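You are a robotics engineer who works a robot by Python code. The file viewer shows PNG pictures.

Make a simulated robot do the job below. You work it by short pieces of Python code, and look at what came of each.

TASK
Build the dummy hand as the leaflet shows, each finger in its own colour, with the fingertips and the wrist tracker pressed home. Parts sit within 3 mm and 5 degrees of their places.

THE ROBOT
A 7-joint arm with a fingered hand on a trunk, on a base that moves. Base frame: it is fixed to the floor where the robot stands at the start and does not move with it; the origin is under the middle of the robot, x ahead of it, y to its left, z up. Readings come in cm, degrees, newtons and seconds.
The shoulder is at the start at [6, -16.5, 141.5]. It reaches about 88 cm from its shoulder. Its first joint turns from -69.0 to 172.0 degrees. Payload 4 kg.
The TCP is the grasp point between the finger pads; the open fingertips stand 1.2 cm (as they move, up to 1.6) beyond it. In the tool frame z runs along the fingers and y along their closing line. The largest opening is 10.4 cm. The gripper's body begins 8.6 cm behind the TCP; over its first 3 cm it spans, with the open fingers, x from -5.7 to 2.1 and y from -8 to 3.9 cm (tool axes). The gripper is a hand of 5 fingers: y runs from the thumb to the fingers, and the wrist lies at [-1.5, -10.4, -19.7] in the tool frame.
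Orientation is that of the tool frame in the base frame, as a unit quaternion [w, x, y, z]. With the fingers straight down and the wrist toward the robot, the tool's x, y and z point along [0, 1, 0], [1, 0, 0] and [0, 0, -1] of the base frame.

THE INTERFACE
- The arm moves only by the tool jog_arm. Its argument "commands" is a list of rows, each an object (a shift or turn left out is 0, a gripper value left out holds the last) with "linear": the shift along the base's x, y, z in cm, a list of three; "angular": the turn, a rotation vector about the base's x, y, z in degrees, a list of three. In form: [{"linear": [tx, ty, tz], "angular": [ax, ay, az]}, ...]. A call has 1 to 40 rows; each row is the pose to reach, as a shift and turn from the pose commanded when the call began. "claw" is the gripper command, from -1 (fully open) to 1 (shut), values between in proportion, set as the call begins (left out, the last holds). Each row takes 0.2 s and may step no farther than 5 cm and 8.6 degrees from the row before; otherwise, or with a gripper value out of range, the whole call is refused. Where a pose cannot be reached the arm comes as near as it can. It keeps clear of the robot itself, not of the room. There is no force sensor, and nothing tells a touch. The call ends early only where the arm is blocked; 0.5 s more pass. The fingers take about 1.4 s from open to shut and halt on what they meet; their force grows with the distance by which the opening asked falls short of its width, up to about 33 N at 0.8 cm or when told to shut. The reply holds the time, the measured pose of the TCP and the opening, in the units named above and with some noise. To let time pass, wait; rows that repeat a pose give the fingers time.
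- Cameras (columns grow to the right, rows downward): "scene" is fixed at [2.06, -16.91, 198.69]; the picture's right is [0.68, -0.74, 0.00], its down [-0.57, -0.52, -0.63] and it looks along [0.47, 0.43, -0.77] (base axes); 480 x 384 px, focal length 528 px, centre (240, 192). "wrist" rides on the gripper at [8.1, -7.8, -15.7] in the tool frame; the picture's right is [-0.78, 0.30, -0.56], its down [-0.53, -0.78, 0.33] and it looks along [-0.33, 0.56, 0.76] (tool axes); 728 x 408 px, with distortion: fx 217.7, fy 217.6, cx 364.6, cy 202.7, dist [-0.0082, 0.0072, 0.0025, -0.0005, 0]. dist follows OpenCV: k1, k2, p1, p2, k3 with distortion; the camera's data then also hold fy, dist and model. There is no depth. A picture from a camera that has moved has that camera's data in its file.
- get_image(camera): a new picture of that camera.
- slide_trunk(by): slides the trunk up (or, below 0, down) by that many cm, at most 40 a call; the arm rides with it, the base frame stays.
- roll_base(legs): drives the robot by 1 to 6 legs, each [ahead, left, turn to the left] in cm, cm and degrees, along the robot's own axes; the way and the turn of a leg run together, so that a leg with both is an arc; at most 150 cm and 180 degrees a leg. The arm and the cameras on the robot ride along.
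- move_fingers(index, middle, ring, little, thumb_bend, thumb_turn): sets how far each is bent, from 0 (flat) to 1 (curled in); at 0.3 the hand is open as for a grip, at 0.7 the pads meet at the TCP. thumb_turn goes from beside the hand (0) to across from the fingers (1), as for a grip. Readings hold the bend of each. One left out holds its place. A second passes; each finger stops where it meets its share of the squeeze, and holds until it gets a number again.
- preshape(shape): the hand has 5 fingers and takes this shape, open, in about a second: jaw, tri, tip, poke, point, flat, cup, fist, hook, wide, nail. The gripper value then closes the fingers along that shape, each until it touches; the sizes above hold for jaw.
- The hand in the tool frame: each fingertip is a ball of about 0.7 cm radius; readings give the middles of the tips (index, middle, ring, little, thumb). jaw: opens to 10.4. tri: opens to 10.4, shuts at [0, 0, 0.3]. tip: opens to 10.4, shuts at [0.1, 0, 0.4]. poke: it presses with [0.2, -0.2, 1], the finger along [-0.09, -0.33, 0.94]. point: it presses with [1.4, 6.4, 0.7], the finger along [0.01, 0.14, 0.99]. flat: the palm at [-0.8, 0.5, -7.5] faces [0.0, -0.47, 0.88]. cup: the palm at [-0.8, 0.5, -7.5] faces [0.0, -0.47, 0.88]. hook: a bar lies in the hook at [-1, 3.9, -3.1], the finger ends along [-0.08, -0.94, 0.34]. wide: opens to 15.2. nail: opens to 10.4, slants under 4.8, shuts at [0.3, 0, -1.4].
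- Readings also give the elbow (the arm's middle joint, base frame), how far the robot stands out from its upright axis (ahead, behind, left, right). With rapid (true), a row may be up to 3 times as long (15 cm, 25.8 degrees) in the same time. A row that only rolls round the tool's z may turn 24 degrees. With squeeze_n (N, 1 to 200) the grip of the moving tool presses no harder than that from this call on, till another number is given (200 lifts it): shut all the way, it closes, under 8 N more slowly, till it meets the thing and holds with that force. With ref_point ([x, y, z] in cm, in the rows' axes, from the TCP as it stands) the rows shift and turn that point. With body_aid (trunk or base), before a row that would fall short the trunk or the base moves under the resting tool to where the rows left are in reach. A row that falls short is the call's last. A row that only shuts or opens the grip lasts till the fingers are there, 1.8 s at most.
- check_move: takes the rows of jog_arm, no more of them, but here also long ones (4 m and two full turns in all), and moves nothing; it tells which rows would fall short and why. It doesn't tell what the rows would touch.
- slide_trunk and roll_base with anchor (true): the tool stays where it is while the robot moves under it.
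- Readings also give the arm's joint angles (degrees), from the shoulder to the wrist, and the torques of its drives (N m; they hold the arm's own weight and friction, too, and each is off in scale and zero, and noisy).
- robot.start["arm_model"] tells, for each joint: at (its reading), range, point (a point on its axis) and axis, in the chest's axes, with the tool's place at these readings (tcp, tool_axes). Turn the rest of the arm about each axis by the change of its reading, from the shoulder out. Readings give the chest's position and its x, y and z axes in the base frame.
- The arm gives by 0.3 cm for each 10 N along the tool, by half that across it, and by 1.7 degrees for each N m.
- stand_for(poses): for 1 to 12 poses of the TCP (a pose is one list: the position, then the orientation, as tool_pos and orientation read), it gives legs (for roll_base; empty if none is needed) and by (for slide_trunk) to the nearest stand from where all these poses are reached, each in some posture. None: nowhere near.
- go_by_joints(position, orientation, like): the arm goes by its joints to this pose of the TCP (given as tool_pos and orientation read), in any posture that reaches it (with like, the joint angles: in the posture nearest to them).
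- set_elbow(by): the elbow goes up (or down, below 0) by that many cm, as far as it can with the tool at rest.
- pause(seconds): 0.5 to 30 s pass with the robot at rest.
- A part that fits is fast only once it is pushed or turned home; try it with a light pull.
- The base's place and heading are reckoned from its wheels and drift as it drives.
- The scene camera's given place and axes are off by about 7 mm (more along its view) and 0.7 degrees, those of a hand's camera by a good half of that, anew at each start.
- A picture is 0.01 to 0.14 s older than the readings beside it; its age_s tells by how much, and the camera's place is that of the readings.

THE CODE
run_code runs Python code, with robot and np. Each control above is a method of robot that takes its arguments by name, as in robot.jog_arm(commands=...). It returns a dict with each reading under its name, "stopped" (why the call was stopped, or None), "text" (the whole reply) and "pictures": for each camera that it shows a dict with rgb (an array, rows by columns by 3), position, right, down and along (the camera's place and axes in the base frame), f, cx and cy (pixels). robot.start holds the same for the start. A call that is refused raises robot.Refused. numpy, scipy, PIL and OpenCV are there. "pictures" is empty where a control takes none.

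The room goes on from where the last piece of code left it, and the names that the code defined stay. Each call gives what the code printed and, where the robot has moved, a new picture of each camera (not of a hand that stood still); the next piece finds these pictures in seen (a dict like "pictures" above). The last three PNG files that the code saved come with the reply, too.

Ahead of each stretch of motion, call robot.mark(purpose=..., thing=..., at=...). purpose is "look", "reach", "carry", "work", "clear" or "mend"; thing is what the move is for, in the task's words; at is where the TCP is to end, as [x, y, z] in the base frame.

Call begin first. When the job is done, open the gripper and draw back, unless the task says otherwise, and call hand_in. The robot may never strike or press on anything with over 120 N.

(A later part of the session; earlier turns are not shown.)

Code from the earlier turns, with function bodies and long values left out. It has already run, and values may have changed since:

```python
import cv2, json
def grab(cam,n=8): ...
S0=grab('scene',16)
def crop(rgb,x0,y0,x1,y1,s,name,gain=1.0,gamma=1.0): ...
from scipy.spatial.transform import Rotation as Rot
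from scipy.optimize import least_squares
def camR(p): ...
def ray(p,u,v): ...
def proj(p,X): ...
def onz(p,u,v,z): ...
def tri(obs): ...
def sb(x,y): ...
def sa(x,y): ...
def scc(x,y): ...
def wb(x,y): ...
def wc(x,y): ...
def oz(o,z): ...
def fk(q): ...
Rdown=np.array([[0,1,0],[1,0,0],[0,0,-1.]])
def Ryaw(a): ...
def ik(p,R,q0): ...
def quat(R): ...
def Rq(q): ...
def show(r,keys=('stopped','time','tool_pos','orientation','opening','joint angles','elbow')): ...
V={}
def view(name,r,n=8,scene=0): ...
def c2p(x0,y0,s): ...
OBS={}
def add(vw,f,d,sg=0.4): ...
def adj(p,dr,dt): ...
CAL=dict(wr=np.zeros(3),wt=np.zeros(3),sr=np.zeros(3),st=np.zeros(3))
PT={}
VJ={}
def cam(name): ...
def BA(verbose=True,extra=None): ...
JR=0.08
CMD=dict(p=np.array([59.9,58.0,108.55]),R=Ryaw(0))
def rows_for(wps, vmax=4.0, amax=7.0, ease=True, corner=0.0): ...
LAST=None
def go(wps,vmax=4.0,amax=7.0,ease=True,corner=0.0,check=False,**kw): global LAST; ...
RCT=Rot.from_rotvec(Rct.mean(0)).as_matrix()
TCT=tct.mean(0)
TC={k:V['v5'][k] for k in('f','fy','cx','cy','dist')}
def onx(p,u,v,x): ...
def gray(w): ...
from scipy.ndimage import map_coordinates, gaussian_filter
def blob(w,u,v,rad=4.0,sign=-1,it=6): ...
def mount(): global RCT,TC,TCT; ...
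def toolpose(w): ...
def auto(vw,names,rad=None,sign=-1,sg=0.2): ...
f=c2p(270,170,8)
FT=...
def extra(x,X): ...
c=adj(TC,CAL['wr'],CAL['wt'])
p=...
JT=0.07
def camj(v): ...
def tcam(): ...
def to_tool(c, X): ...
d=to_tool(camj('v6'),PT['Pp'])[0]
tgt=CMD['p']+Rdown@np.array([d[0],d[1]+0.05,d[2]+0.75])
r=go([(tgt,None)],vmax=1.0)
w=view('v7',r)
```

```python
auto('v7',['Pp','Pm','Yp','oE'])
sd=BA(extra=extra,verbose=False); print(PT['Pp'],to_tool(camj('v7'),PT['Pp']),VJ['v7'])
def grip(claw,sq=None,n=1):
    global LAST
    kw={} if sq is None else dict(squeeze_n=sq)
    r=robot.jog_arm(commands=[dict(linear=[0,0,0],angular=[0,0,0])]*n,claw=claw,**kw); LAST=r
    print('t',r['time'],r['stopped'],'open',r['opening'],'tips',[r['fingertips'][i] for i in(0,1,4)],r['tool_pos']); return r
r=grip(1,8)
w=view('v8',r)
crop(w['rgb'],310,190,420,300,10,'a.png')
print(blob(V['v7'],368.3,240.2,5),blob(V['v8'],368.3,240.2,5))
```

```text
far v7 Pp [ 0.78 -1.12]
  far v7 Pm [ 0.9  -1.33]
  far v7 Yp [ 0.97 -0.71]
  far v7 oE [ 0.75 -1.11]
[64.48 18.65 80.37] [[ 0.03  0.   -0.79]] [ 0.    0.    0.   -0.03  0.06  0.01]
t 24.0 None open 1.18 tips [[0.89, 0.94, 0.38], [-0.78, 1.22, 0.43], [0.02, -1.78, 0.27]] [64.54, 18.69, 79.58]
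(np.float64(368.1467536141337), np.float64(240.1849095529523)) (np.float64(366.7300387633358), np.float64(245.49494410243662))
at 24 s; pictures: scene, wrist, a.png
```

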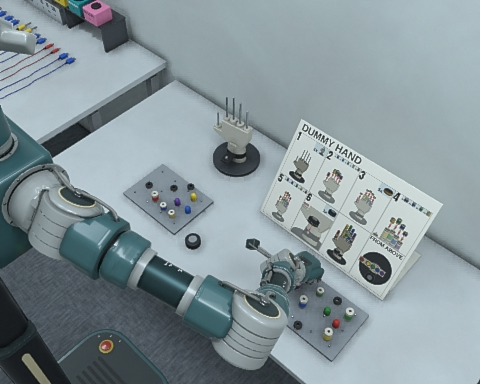

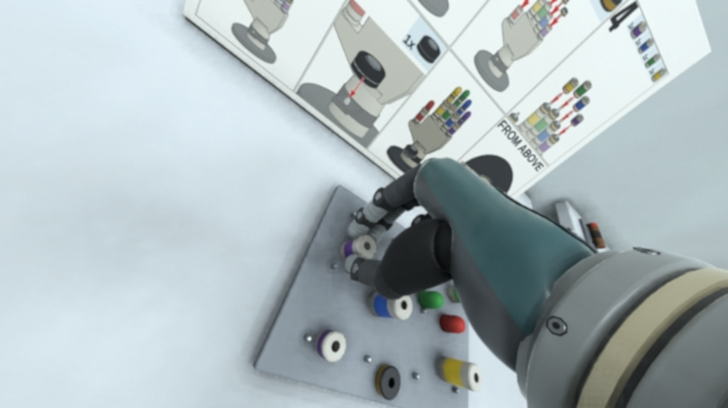

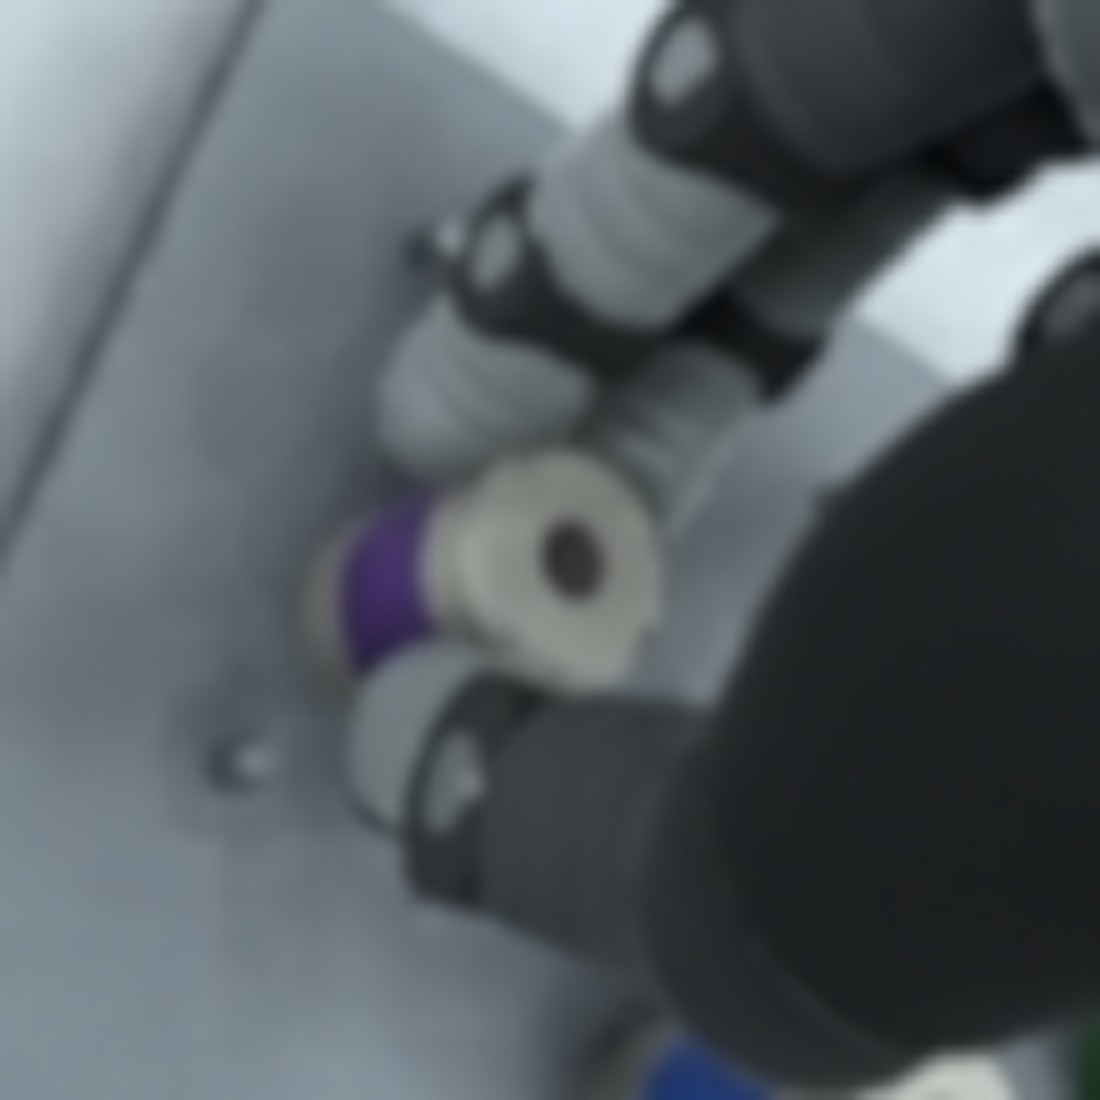

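```python
from PIL import ImageDraw
def circ(c,r,ax=(0,0,1),n=48):
    ax=np.array(ax,float);ax/=np.linalg.norm(ax); a=np.cross(ax,[0,1,0]) if abs(ax[1])<.9 else np.cross(ax,[1,0,0]); a/=np.linalg.norm(a); b=np.cross(ax,a)
    t=np.linspace(0,2*np.pi,n+1); return np.array(c)+r*(np.outer(np.cos(t),a)+np.outer(np.sin(t),b))
def overlay(rgb,c,curves,box,s,name,gamma=0.8,gain=1.0):
    im=crop(rgb,*box,s,None,gamma=gamma,gain=gain); d=ImageDraw.Draw(im)
    for cv_,col in curves:
        uv=(proj(c,cv_)-box[:2]+.5)*s-.5
        if len(uv)==1:
            x,y=uv[0]; d.line([x-6,y,x+6,y],fill=col); d.line([x,y-6,x,y+6],fill=col)
        else: d.line([tuple(p) for p in uv],fill=col,width=1)
    if name: im.save(name)
    return im
def partcurves(P,prof,ax=(0,0,1)):
    ax=np.array(ax,float); return [(circ(P-ax*h,r,ax),col) for h,r,col in prof]
cu=partcurves(PT['Pp'],[(0,.27,'red'),(.25,.95,'red'),(1.0,.95,'yellow'),(2.6,.95,'yellow'),(3.25,.95,'red')])
overlay(V['v7']['rgb'],camj('v7'),cu,(335,220,385,265),22,'a.png')
cu=partcurves(PT['Yp'],[(0,.27,'red'),(.25,.95,'red'),(1.2,.95,'blue'),(3.1,.95,'blue'),(3.77,.95,'red')])+partcurves(PT['oE'],[(0,.27,'red'),(.25,1,'red'),(1.1,1,'yellow')])+partcurves(PT['Pm'],[(0,.27,'red'),(.25,.95,'red'),(1.8,.95,'yellow')])
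overlay(V['v7']['rgb'],camj('v7'),cu,(420,300,495,405),11,'b.png')
overlay(V['v7']['rgb'],camj('v7'),cu,(300,320,410,408),11,'c.png')
```

```text
at 24 s; pictures: a.png, b.png, c.png
```

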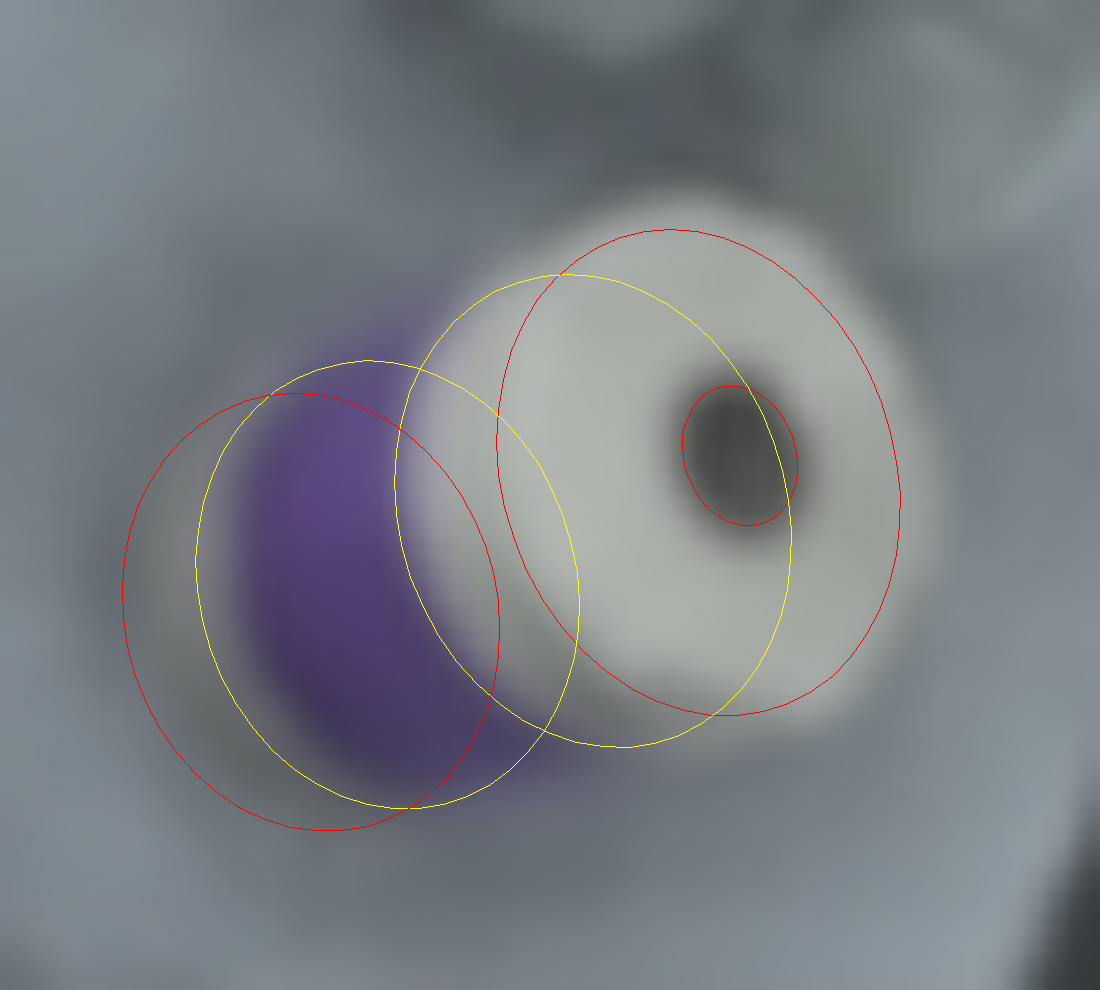

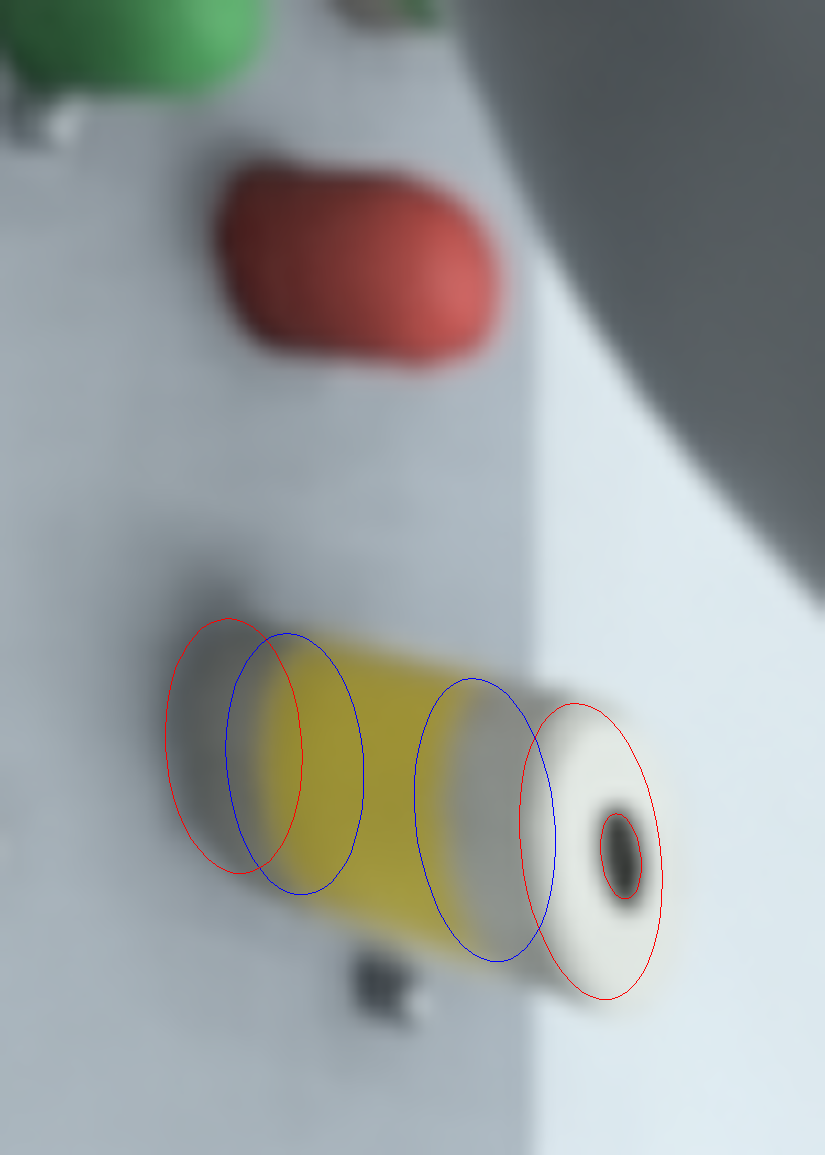

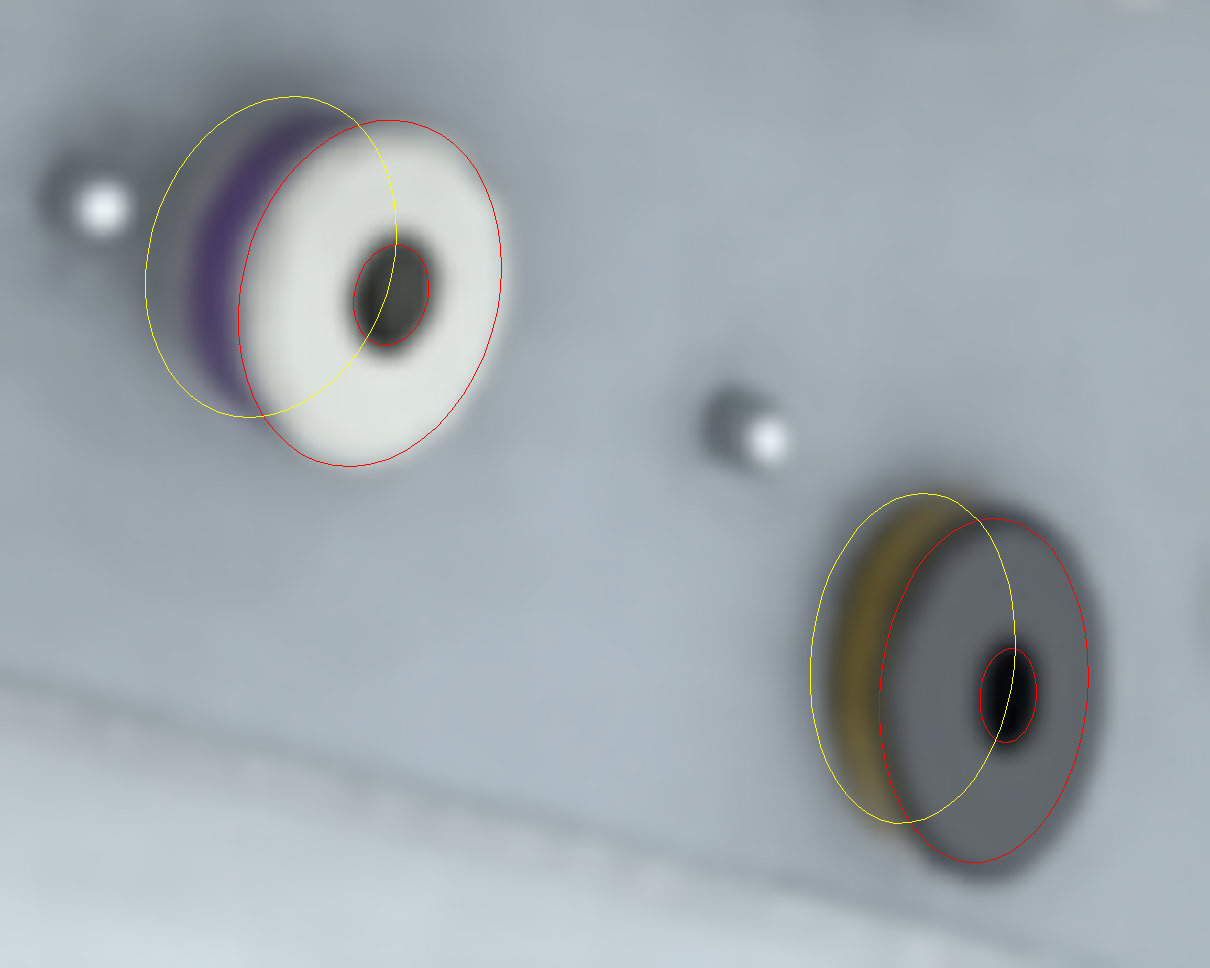

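```python
CW=dict(P=[.5,-1,.5],B=[-.5,-.5,1],G=[-.5,1,-.5],Y=[.5,.5,-1],R=[1,-.5,-.5],o=[.7,.3,-1])
def rays(c,box):
    x0,y0,x1,y1=box; U,Vv=np.meshgrid(np.arange(x0,x1),np.arange(y0,y1)); pts=np.stack([U,Vv],-1).reshape(-1,1,2).astype(float)
    if 'dist' in c:
        K=np.array([[c['f'],0,c['cx']],[0,c['fy'],c['cy']],[0,0,1]]); xy=cv2.undistortPoints(pts,K,np.array(c['dist'],float))[:,0]
    else: xy=(pts[:,0]-[c['cx'],c['cy']])/c['f']
    d=np.c_[xy,np.ones(len(xy))]@camR(c); d/=np.linalg.norm(d,axis=1)[:,None]
    return d.reshape(U.shape+(3,))
def sig(x): return 1/(1+np.exp(-np.clip(x,-40,40)))
def bandmask(o,D,Pt,ax,r,h1,h2,px):
    # ax points from the top down the part
    w=o-Pt; ca=D@ax; sa=np.sqrt(1-ca**2); n=np.cross(D,ax)/sa[...,None]; rho=n@w
    hc=((w@ax)-ca*(D@w))/sa**2
    h=hc-np.sqrt(np.clip(r*r-rho**2,1e-4,None))*ca/sa; s=0.25*px
    return sig((r-np.abs(rho))/s)*sig((h-h1)*sa/s)*sig((h2-h)*sa/s)
def capdist(o,D,A,B):
    m=np.full(D.shape[:2],1e9)
    for t in np.linspace(0,1,12):
        w=A+(B-A)*t-o; m=np.minimum(m,np.linalg.norm(np.cross(D,w),axis=-1))
    return m
def occl(D,tips):
    o=tcam()['position']; th=np.array(tips[4]); ix=np.array(tips[0])
    return (capdist(o,D,th,th+np.array([0.1,-0.9,-1.8]))<1.05)|(capdist(o,D,th+np.array([0.1,-0.9,-1.8]),th+np.array([0.3,-1.2,-5]))<1.2)
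def bandres(img,c,box,D,ok,Pt,ax,r,h1,h2,blur):
    px=np.linalg.norm(Pt-c['position'])/c['f']
    m=gaussian_filter(bandmask(c['position'],D,Pt,ax,r,h1,h2,px),blur)
    H,W=m.shape; U,Vv=np.meshgrid(np.linspace(-1,1,W),np.linspace(-1,1,H))
    A=np.stack([m,m*U,m*Vv,np.ones_like(m)],-1)[ok]; co=np.linalg.lstsq(A,img[ok],rcond=None)[0]
    return A@co-img[ok],m
def boxof(c,pts,m=4):
    uv=proj(c,pts); return (int(max(0,uv[:,0].min()-m)),int(max(0,uv[:,1].min()-m)),int(min(728,uv[:,0].max()+m+1)),int(min(408,uv[:,1].max()+m+1)))
BAND={}
def calband(k,views,h1,h2,r=1.0):
    data=[]
    for v in views:
        c=camj(v); box=boxof(c,np.r_[circ(PT[k]-[0,0,h1],r),circ(PT[k]-[0,0,h2],r)],3)
        img=(V[v]['rgb']@np.array(CW[k[0]]))[box[1]:box[3],box[0]:box[2]]; data.append((img,c,box,rays(c,box),np.ones(img.shape,bool)))
    f=lambda x:np.concatenate([bandres(*d,PT[k],np.array([0,0,-1.]),*x)[0] for d in data])
    s=least_squares(f,[r,h1,h2,1.2],loss='soft_l1',f_scale=4); BAND[k]=s.x; print(k,views,s.x,'rms',np.sqrt(np.mean(s.fun**2)))
for vs in (['v5'],['v6'],['v7'],['v6','v7']): calband('Pp',vs,1.0,2.4)
for vs in (['v4'],['v5'],['v6'],['v7'],['v5','v6','v7']): calband('Yp',vs,1.0,2.9)
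for vs in (['v4'],['v5'],['v4','v5']): calband('Bp',vs,1.0,2.9)
calband('Gp',['v3','v4'],1.0,3.1)
def held(v,k,ztop,tips=None,guess=(367,244),show_='a.png',hole=None):
    w=V[v]; t=tcam(); tips=tips or w['read']['fingertips']
    uv=hole or blob(w,*guess,5); Pt=onz(t,*uv,ztop); r,h1,h2,bl=BAND[k]
    box=boxof(t,np.r_[circ(Pt+[0,0,h1],r),circ(Pt+[0,0,h2],r)],5); D=rays(t,box); ok=~occl(D,tips)
    img=(w['rgb']@np.array(CW[k[0]]))[box[1]:box[3],box[0]:box[2]]
    axf=lambda x:np.array([x[0],x[1],1])/np.linalg.norm([x[0],x[1],1])
    s=least_squares(lambda x:bandres(img,t,box,D,ok,Pt,axf(x),r,h1,h2,bl)[0],[0,0],loss='soft_l1',f_scale=4,diff_step=None,x_scale=.01)
    ax=axf(s.x); H=HT[k]; bot=Pt+ax*H
    print(v,'hole px',np.round(uv,2),'top',Pt,'tilt deg',np.degrees(s.x),'bottom',bot,'rms %.1f'%np.sqrt(np.mean(s.fun**2)))
    if show_: overlay(w['rgb'],t,[(circ(Pt+ax*h,rr,ax),col) for h,rr,col in[(0,.3,'red'),(.2,r,'red'),(h1,r,'yellow'),(h2,r,'yellow'),(H,r,'red')]],(330,215,400,275),14,show_)
    return Pt,ax,bot
HT={k:PT[k][2]-77.15 for k in ['Pp','Bp','Gp','Yp','Rp','Pm','Bm','Gm','Ym']}; print(HT)
held('v7','Pp',-0.79,guess=(368,240),show_=None); held('v8','Pp',-0.79)
```

```text
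Pp ['v5'] [1.07 0.86 1.74 1.77] rms 1.873726834789217
Pp ['v6'] [1.01 0.85 2.08 1.63] rms 1.6943066351531326
Pp ['v7'] [0.99 0.86 2.18 1.6 ] rms 1.6929135939962872
Pp ['v6', 'v7'] [1.   0.84 2.14 1.58] rms 1.70781160566079
Yp ['v4'] [0.93 0.95 2.82 1.48] rms 4.9764235403458015
Yp ['v5'] [0.93 0.97 2.82 1.55] rms 5.662466372651654
Yp ['v6'] [0.95 0.98 2.8  1.5 ] rms 5.871825457947852
Yp ['v7'] [0.95 0.94 2.75 1.54] rms 5.998860113315526
Yp ['v5', 'v6', 'v7'] [0.95 0.95 2.78 1.53] rms 5.92240417274142
Bp ['v4'] [1.01 1.02 2.55 1.44] rms 5.469492363316694
Bp ['v5'] [1.07 0.86 2.5  1.68] rms 5.443888702068408
Bp ['v4', 'v5'] [1.07 0.84 2.48 1.57] rms 5.4926638773381296
Gp ['v3', 'v4'] [0.88 1.11 3.04 1.28] rms 3.419710143622861
{'Pp': np.float64(3.2174636753248222), 'Bp': np.float64(3.848293659410814), 'Gp': np.float64(4.130739189415593), 'Yp': np.float64(3.767844639012168), 'Rp': np.float64(3.4750406754020986), 'Pm': np.float64(1.7826526532896025), 'Bm': np.float64(2.3070354134761573), 'Gm': np.float64(2.5304325309001143), 'Ym': np.float64(2.116868560341615)}
v7 hole px [368.15 240.18] top [ 0.03  0.01 -0.79] tilt deg [-0.54 -1.  ] bottom [ 0.   -0.05  2.43] rms 1.7
v8 hole px [366.73 245.49] top [ 0.01 -0.49 -0.79] tilt deg [-1.41 -0.84] bottom [-0.07 -0.53  2.43] rms 1.4
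at 24 s; pictures: a.png
```

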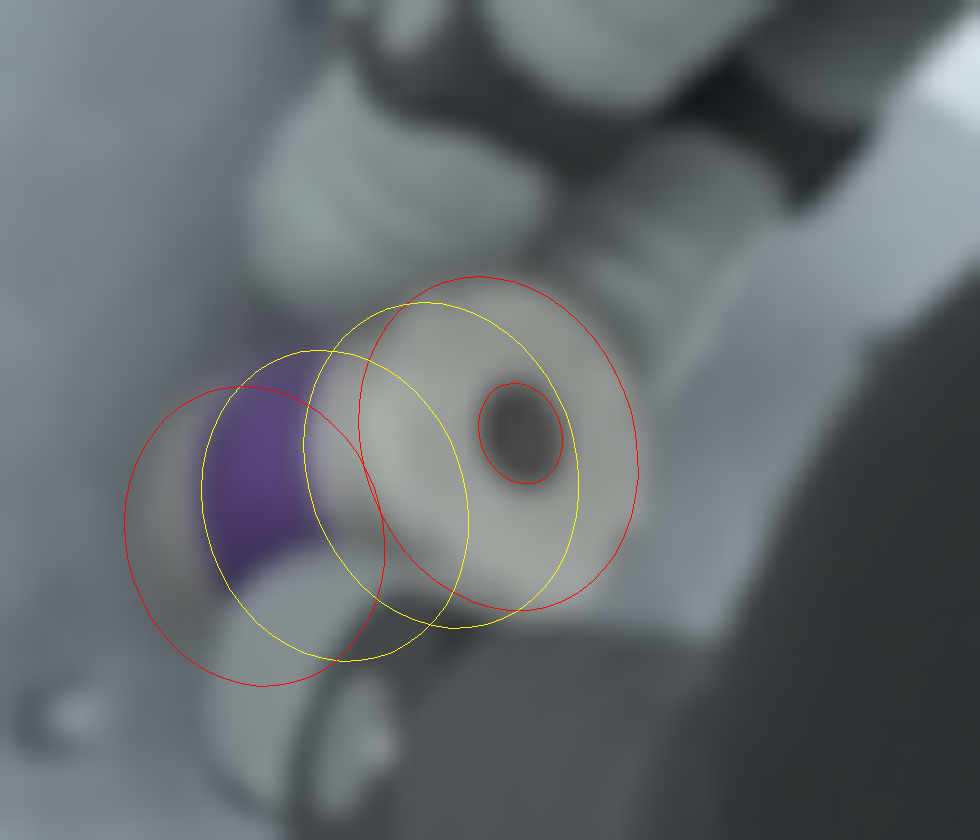

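```python
auto('v8',['Pm','Yp','oE'])
robot.mark(purpose='carry',thing='purple long segment onto the little finger rod',at=[87.3,58,95])
p0=CMD['p'].copy()
r=go([(p0+[0,0,5],None),((79,53,103),Ryaw(7.5))],corner=0.6); print([r['fingertips'][i] for i in(0,1,4)])
w=view('v9',r,scene=4)
held('v9','Pp',-0.79,show_=None)
crop(w['rgb'],200,40,420,300,5,'a.png')
```

```text
far v8 Pm [ 0.63 -0.92]
  far v8 oE [ 0.55 -0.79]
t 27.9 pos [79.12, 52.99, 102.86] err [ 0.12 -0.01 -0.14] rot err [0.16 0.01 0.2 ] q [ 81.  31. -87.  92.  51. -68.  60.] elb [ 52.  23. 124.]
[[0.9, 0.87, 0.34], [-0.92, 1.22, 0.39], [0.08, -1.59, 0.27]]
v9 hole px [368.32 244.48] top [-0.11 -0.33 -0.79] tilt deg [ 2.96 -2.7 ] bottom [ 0.06 -0.48  2.42] rms 1.2
at 28 s; pictures: scene, wrist, a.png
```

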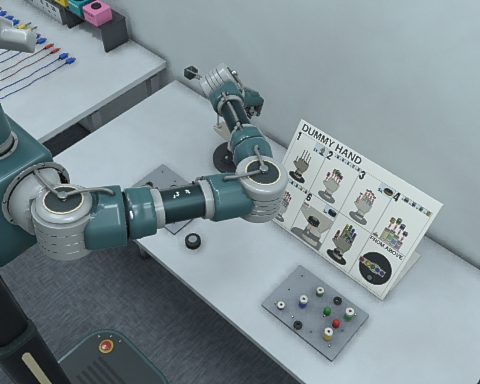

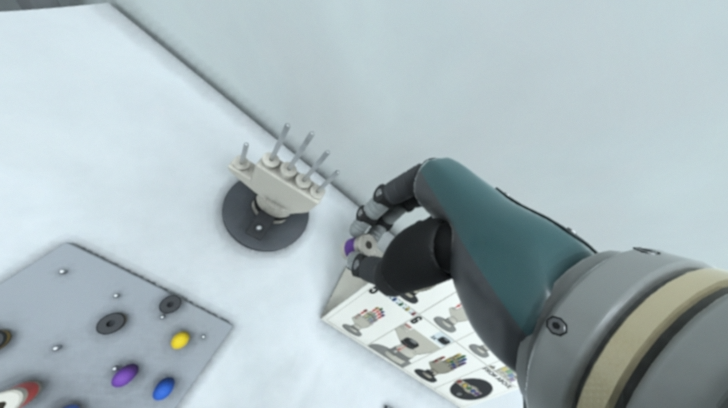

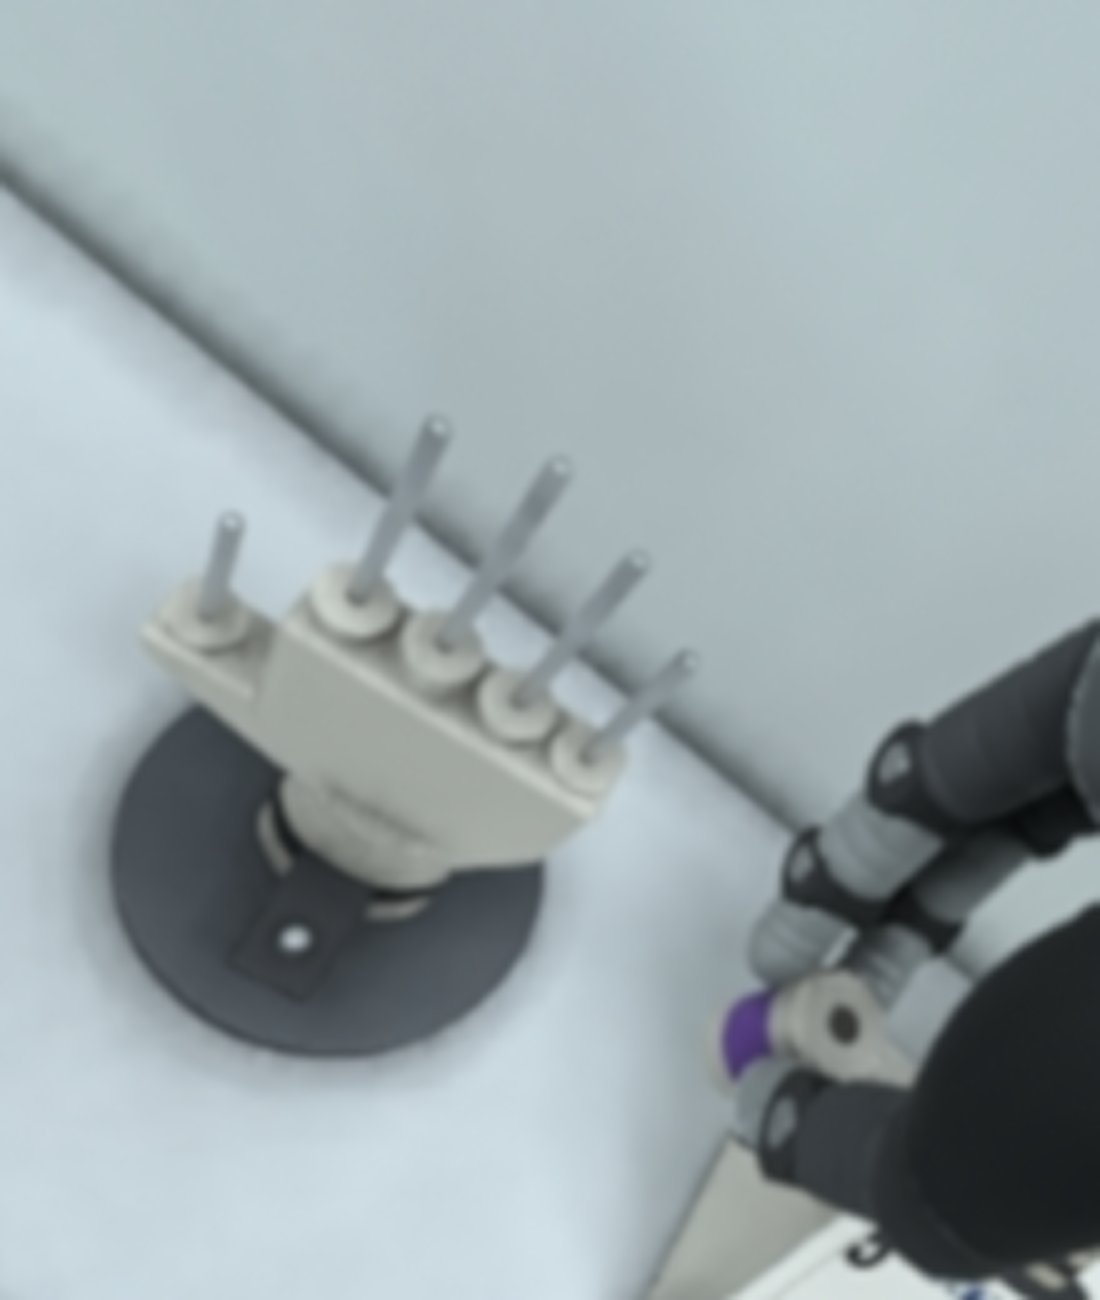

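```python
w=V['v9']
f=c2p(200,40,5)
for k,xy in dict(t0=(232,523),t1=(437,428),t2=(561,466),t3=(639,562),t4=(688,660),stud=(295,939)).items():
    uv=f(*xy); b=blob(w,*uv,2.5 if k[0]=='t' else 5,1); print(k,np.round(uv,2),np.round(b,2),proj(cam('v9'),PT[k])[0])
held('v9','Pp',-0.79,show_='a.png')
crop(w['rgb'],230,112,345,205,11,'b.png',gamma=1.4)
# rod profile
c=cam('v9')
for i in (1,2,3):
    a=proj(c,PT['t%d'%i]-[0,0,0.7])[0]; b=proj(c,PT['t%d'%i]-[0,0,2.0])[0]; d=(b-a)/np.linalg.norm(b-a); n=np.array([-d[1],d[0]])
    s=np.arange(-7,7.1,1); pr=np.mean([map_coordinates(gray(w),[(a+(b-a)*t)[1]+s*n[1],(a+(b-a)*t)[0]+s*n[0]],order=3) for t in np.linspace(0,1,8)],0)
    print(pr.round(0), 'cm/px',np.linalg.norm(proj(c,PT['t%d'%i])-proj(c,PT['t%d'%i]+camR(c).T@np.r_[n,0]))**-1)
```

```text
t0 [246.  144.2] [249.62 141.04] [246.2  142.82]
t1 [287.  125.2] [287.74 120.19] [287.42 123.14]
t2 [311.8 132.8] [317.62 132.38] [311.79 131.27]
t3 [327.4 152. ] [335.28 151.76] [327.53 149.7 ]
t4 [337.2 171.6] [340.85 164.4 ] [337.76 170.15]
stud [258.6 227.4] [258.53 227.33] [258.  226.7]
v9 hole px [368.32 244.48] top [-0.11 -0.33 -0.79] tilt deg [ 2.96 -2.7 ] bottom [ 0.06 -0.48  2.42] rms 1.2
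[174. 175. 173. 160. 143. 134. 134. 134. 138. 150. 164. 168. 169. 169. 168.] cm/px 0.1037809577064079
[178. 179. 176. 163. 143. 134. 134. 134. 138. 155. 173. 178. 178. 178. 178.] cm/px 0.10375839558926656
[178. 178. 175. 162. 140. 131. 132. 134. 144. 163. 175. 177. 176. 176. 177.] cm/px 0.11045434239389627
at 28 s; pictures: a.png, b.png
```

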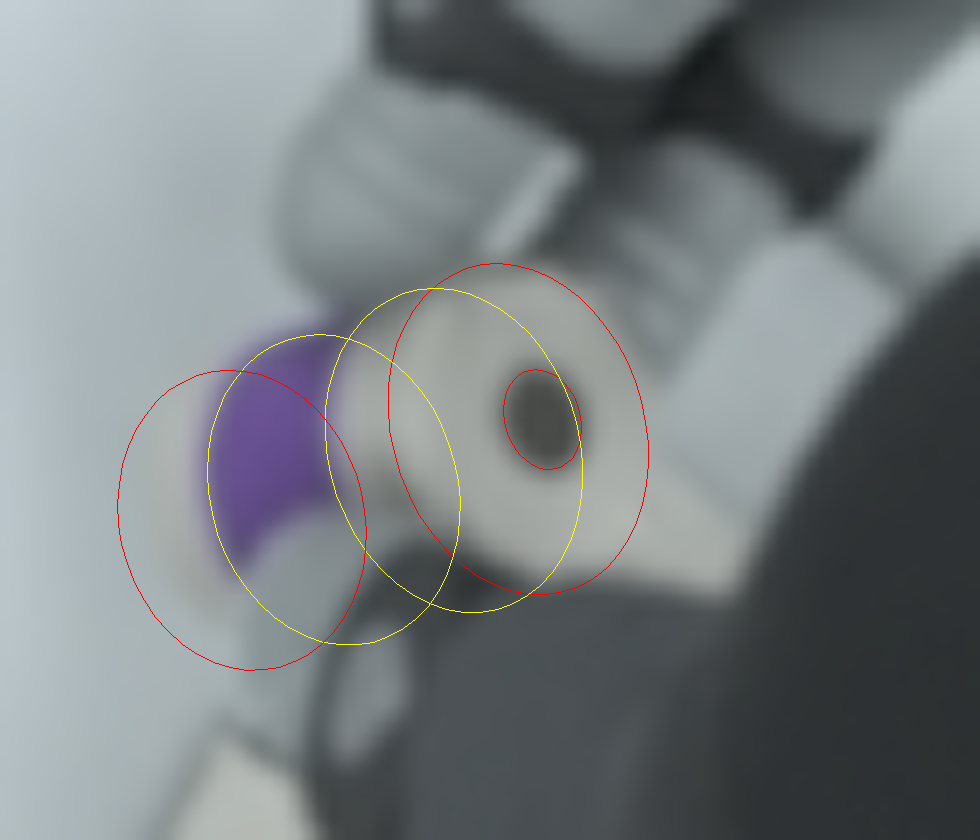

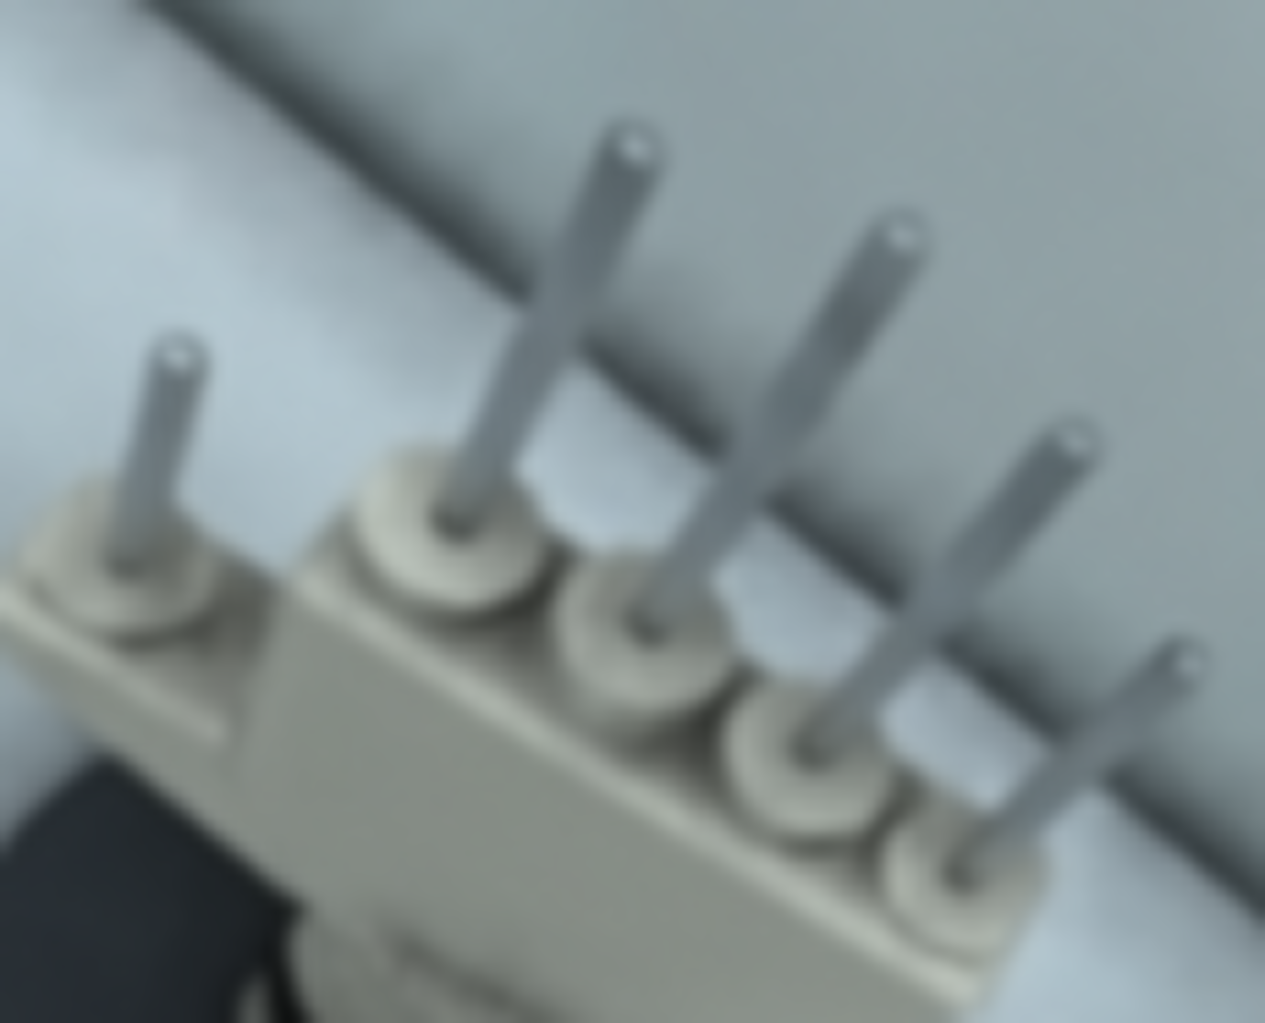

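```python
LOBS={}
def rodlines(vw,rods=range(5),zlo=None,top=0.6,sg=0.35,step=0.5,mask=None):
    c=camj(vw) if vw!='S' else cam('S'); w=S0 if vw=='S' else V[vw]; g=gray(w); out=[]
    for i in rods:
        T=PT['t%d'%i]; lo=(zlo or {}).get(i,PT['b%d'%i][2]+1.2)
        for z in np.arange(T[2]-top,lo,-step):
            X=np.array([T[0],T[1],z]); a,b=proj(c,[X+[0,0,.2],X-[0,0,.2]]); m=(a+b)/2
            if not(8<m[0]<720 and 8<m[1]<400): continue
            if mask and mask(m): continue
            d=(b-a)/np.linalg.norm(b-a); n=np.array([-d[1],d[0]]); hw=0.27*c['f']/((X-c['position'])@c['along'])
            s=np.arange(-hw-4,hw+4.01,.1); pr=np.mean([map_coordinates(g,[q[1]+s*n[1],q[0]+s*n[0]],order=3) for q in (a,m,b)],0)
            j=np.argmin(pr+1e3*(np.abs(s)>hw+1)); lo_=pr[j]; L=pr[:8].mean(); R_=pr[-8:].mean()
            if min(L,R_)-lo_<18 or abs(L-R_)>0.4*(min(L,R_)-lo_): continue
            il=np.where(pr[:j]>(L+lo_)/2)[0]; ir=np.where(pr[j:]>(R_+lo_)/2)[0]
            if not len(il) or not len(ir): continue
            sl,sr=s[il[-1]],s[j+ir[0]]
            if sr-sl>2*hw+2.2: continue
            q=m+n*(sl+sr)/2; out.append((i,q[0],q[1],sg))
    LOBS[vw]=np.array(out); return len(out)
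def spot(w,u,v,rad=1.6):
    g=gray(w); h=gaussian_filter(g,0.5)-gaussian_filter(g,1.6)
    s=np.arange(-rad,rad+.01,.05); X,Y=np.meshgrid(s,s); a=map_coordinates(h,[v+Y,u+X],order=3); j=np.unravel_index(a.argmax(),a.shape)
    return u+X[j],v+Y[j],a.max()
def BA(verbose=True,extra=None):
    names=sorted({k for o in OBS.values() for k in o if sum(k in oo for oo in OBS.values())>=2 or k in PT})
    vs=[v for v in OBS if v!='S']
    for k in names:
        if k not in PT: PT[k]=tri([(cam(v),*OBS[v][k][:2]) for v in OBS if k in OBS[v]])[0]
    x0=np.r_[CAL['wr'],CAL['wt'],CAL['sr'],CAL['st'],np.concatenate([PT[k] for k in names]),np.concatenate([VJ.get(v,np.zeros(6)) for v in vs])]
    n=len(names); ix={k:i for i,k in enumerate(names)}
    pre={v:([ix[k] for k in o if k in ix],np.array([o[k] for k in o if k in ix])) for v,o in OBS.items()}
    ti=[ix['t%d'%i] for i in range(5)]; bi=[ix['b%d'%i] for i in range(5)]
    def f(x,det=False):
        X=x[12:12+3*n].reshape(-1,3); J=x[12+3*n:].reshape(-1,6); res=[x[:3]/np.radians(.5),x[3:6]/.4,x[6:9]/np.radians(1.2),x[9:12]/1.5]; D={}; cams={}
        for v in OBS:
            if v=='S': c=adj(S0,x[6:9],x[9:12])
            else:
                j=J[vs.index(v)]; c=adj(V[v],x[:3]+j[:3],x[3:6]+j[3:]); res+= [j[:3]/np.radians(JR),j[3:]/JT]
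            cams[v]=c
            i,o=pre[v]; e=proj(c,X[i])-o[:,:2]; res.append((e/o[:,2:]).ravel()); le=np.zeros(1)
            if len(LOBS.get(v,[])):
                L=LOBS[v]; k=L[:,0].astype(int); a=proj(c,X[ti])[k]; b=proj(c,X[bi])[k]; d=b-a; d/=np.linalg.norm(d,axis=1)[:,None]
                le=(L[:,1]-a[:,0])*-d[:,1]+(L[:,2]-a[:,1])*d[:,0]; res.append(le/L[:,3])
            D[v]=(i,e,le)
        if extra: res.append(extra(x,dict(zip(names,X)),cams))
        return D if det else np.concatenate(res)
    s=least_squares(f,x0,loss='soft_l1',f_scale=2.,x_scale='jac',max_nfev=25); x=s.x
    CAL.update(wr=x[:3],wt=x[3:6],sr=x[6:9],st=x[9:12])
    for k,X in zip(names,x[12:12+3*n].reshape(-1,3)): PT[k]=X
    for v,j in zip(vs,x[12+3*n:].reshape(-1,6)): VJ[v]=j
    C=np.linalg.pinv(s.jac.T@s.jac); sd=np.sqrt(np.diag(C))
    if verbose:
        print('wr',np.degrees(x[:3]),np.degrees(sd[:3]),'wt',x[3:6],sd[3:6],'sr',np.degrees(x[6:9]),'st',x[9:12])
        for v,(i,e,le) in f(x,True).items():
            m=np.linalg.norm(e,axis=1); print(v,'rms %.2f'%np.sqrt((m**2).mean()),'worst',names[i[m.argmax()]],'%.2f'%m.max(),'lines %d %.2f'%(len(le),np.sqrt((le**2).mean())), (np.r_[np.degrees(VJ[v][:3]),VJ[v][3:]] if v!='S' else ''))
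    return {k:sd[12+3*ix[k]:15+3*ix[k]] for k in names}
def extra(x,X,cams):
    res=[]
    z=np.array([X[k][2] for k in X if k[0]=='c']); res+=list((z-z.mean())/.05)
    z=np.array([X[k][2] for k in X if k[0]=='o']); res+=list((z-z.mean())/.05)
    for i in range(5): res+=list((X['t%d'%i]-X['b%d'%i])[:2]/.02)
    for i in range(5):
        if 'h%d'%i in X: res+=list((X['h%d'%i]-X['t%d'%i])/[.05,.05,.15])
    t=adj(TC,x[:3],x[3:6])
    for p,uv,s in FT: res+=list((proj(t,p)[0]-uv)/s)
    c=cams['v7']; pt=t['position']+camR(t).T@camR(c)@(X['Pp']-c['position'])
    res+=list((onz(t,366.73,245.49,pt[2])[:2]-[-0.17,-0.24])/0.08)
    return np.array(res)
# old hand-picked rod ends count for little
for v in OBS:
    for k in list(OBS[v]):
        if k[0] in 'tb' and k!='trk': OBS[v][k]=(*OBS[v][k][:2],1.0)
OBS['v9']={}
for i,uv in enumerate([(246,144.2),(287,125.2),(311.8,132.8),(327.4,152),(337.2,171.6)]):
    u,v,a=spot(w,*uv); OBS['v9']['h%d'%i]=(u,v,.25); PT['h%d'%i]=PT['t%d'%i]-[0,0,.1]; print(u,v,a)
OBS['v9']['stud']=(258.53,227.33,.4); auto('v9',['oB','oC'],sg=.4)
for v in ['v1','v2','v3','v4','v9','S']: print(v,rodlines(v,step=.5 if v in('v9','v4') else 1.0,sg=.3 if v!='S' else .4))
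sd=BA(extra=extra)
for k in sorted(PT): 
    if k[0] in 'thbs' or k in('Pp','cR0'): print(k,PT[k])
```

```text
245.7 144.04999999999998 7.082295
287.2 125.0 13.470401
311.45 133.10000000000002 9.338073
327.25 151.8 7.451066
337.75 172.0 6.5962257
  far v9 oB [-1.87  2.1 ]
  far v9 oC [-0.48  1.75]
v1 25
v2 16
v3 27
v4 5
v9 34
S 19
wr [-0.24 -0.29  0.06] [0.1  0.1  0.12] wt [-0.11  0.15  0.37] [0.05 0.05 0.15] sr [ 0.02 -0.15  0.83] st [ 0.85 -1.3   1.  ]
v3 rms 0.30 worst t2 0.71 lines 27 0.08 [-0.01  0.    0.04  0.01  0.03  0.02]
v2 rms 0.48 worst b4 1.19 lines 16 0.09 [-0.02  0.03 -0.03  0.   -0.03 -0.03]
v1 rms 0.44 worst t2 0.83 lines 25 0.05 [ 0.12  0.02 -0.02  0.01  0.05  0.04]
S rms 0.34 worst t3 0.80 lines 19 0.42 
v4 rms 0.33 worst b4 0.95 lines 5 0.08 [-0.03 -0.08  0.    0.04 -0.05 -0.04]
v5 rms 0.09 worst cR2 0.20 lines 1 0.00 [ 0.03 -0.03 -0.02  0.05  0.04 -0.  ]
v6 rms 0.08 worst Yp 0.12 lines 1 0.00 [-0.   -0.01 -0.03 -0.05 -0.06 -0.02]
v7 rms 0.04 worst Yp 0.05 lines 1 0.00 [ 0.    0.02  0.01 -0.02  0.04 -0.  ]
v8 rms 0.09 worst Yp 0.12 lines 1 0.00 [ 0.    0.04  0.03 -0.02  0.05 -0.  ]
v9 rms 0.28 worst oB 0.62 lines 34 0.10 [-0.08 -0.02  0.02 -0.01 -0.07  0.04]
Pp [64.69 18.49 80.07]
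b0 [85.96 68.28 87.16]
b1 [86.4  65.01 92.28]
b2 [86.77 62.64 92.54]
b3 [87.11 60.26 92.23]
b4 [87.36 57.91 91.81]
cR0 [54.28 21.76 76.84]
h0 [85.94 68.31 91.98]
h1 [86.38 65.03 99.48]
h2 [ 86.76  62.66 100.63]
h3 [87.1  60.26 99.73]
h4 [87.35 57.86 98.04]
stud [81.76 60.74 81.54]
t0 [85.96 68.29 92.01]
t1 [86.39 65.01 99.53]
t2 [ 86.77  62.64 100.68]
t3 [87.11 60.26 99.8 ]
t4 [87.36 57.92 98.06]
trk [55.44 48.25 78.36]
at 28 s; pictures: none, as the robot has not moved
```

```python
ZT=to_tool(camj('v7'),PT['Pp'])[0,2]; print(ZT)
HT={k:PT[k][2]-PT['cR0'][2]-0.05 for k in ['Pp','Bp','Gp','Yp','Rp','Pm','Bm','Gm','Ym']}
top,ax,bot=held('v9','Pp',ZT,show_=None)
RY=Ryaw(7.7)
off=np.array(LAST['tool_pos'])-CMD['p']
tip=PT['t4']+[0,0,.1]
tgt=tip+[0,0,1.3]-RY@(bot*0.6+(top+[0,0,HT['Pp']])*0.4)-off; print(tgt)
r=go([(tgt,RY)],vmax=3); print([r['fingertips'][i] for i in(0,1,4)])
w=view('v10',r,scene=4)
held('v10','Pp',ZT,show_=None)
overlay(w['rgb'],cam('v10'),[(np.array([PT['t%d'%i],PT['b%d'%i]]),'red') for i in range(5)],(240,160,400,300),8,'a.png',gamma=1.1)
```

```text
-0.4786886216289208
v9 hole px [368.32 244.48] top [-0.27 -0.14 -0.48] tilt deg [ 2.99 -2.66] bottom [-0.1  -0.28  2.7 ] rms 1.2
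[ 87.44  58.13 102.3 ]
t 29.4 pos [87.61, 58.22, 102.2] err [ 0.17  0.09 -0.1 ] rot err [0.16 0.01 0.  ] q [ 81.  15. -85.  64.  54. -62.  49.] elb [ 55.  32. 123.]
[[0.99, 1.02, 0.4], [-0.81, 1.08, 0.33], [0.14, -1.6, 0.3]]
v10 hole px [367.6  244.39] top [-0.2  -0.16 -0.48] tilt deg [ 1.38 -1.91] bottom [-0.12 -0.27  2.71] rms 1.0
at 29 s; pictures: scene, wrist, a.png
```

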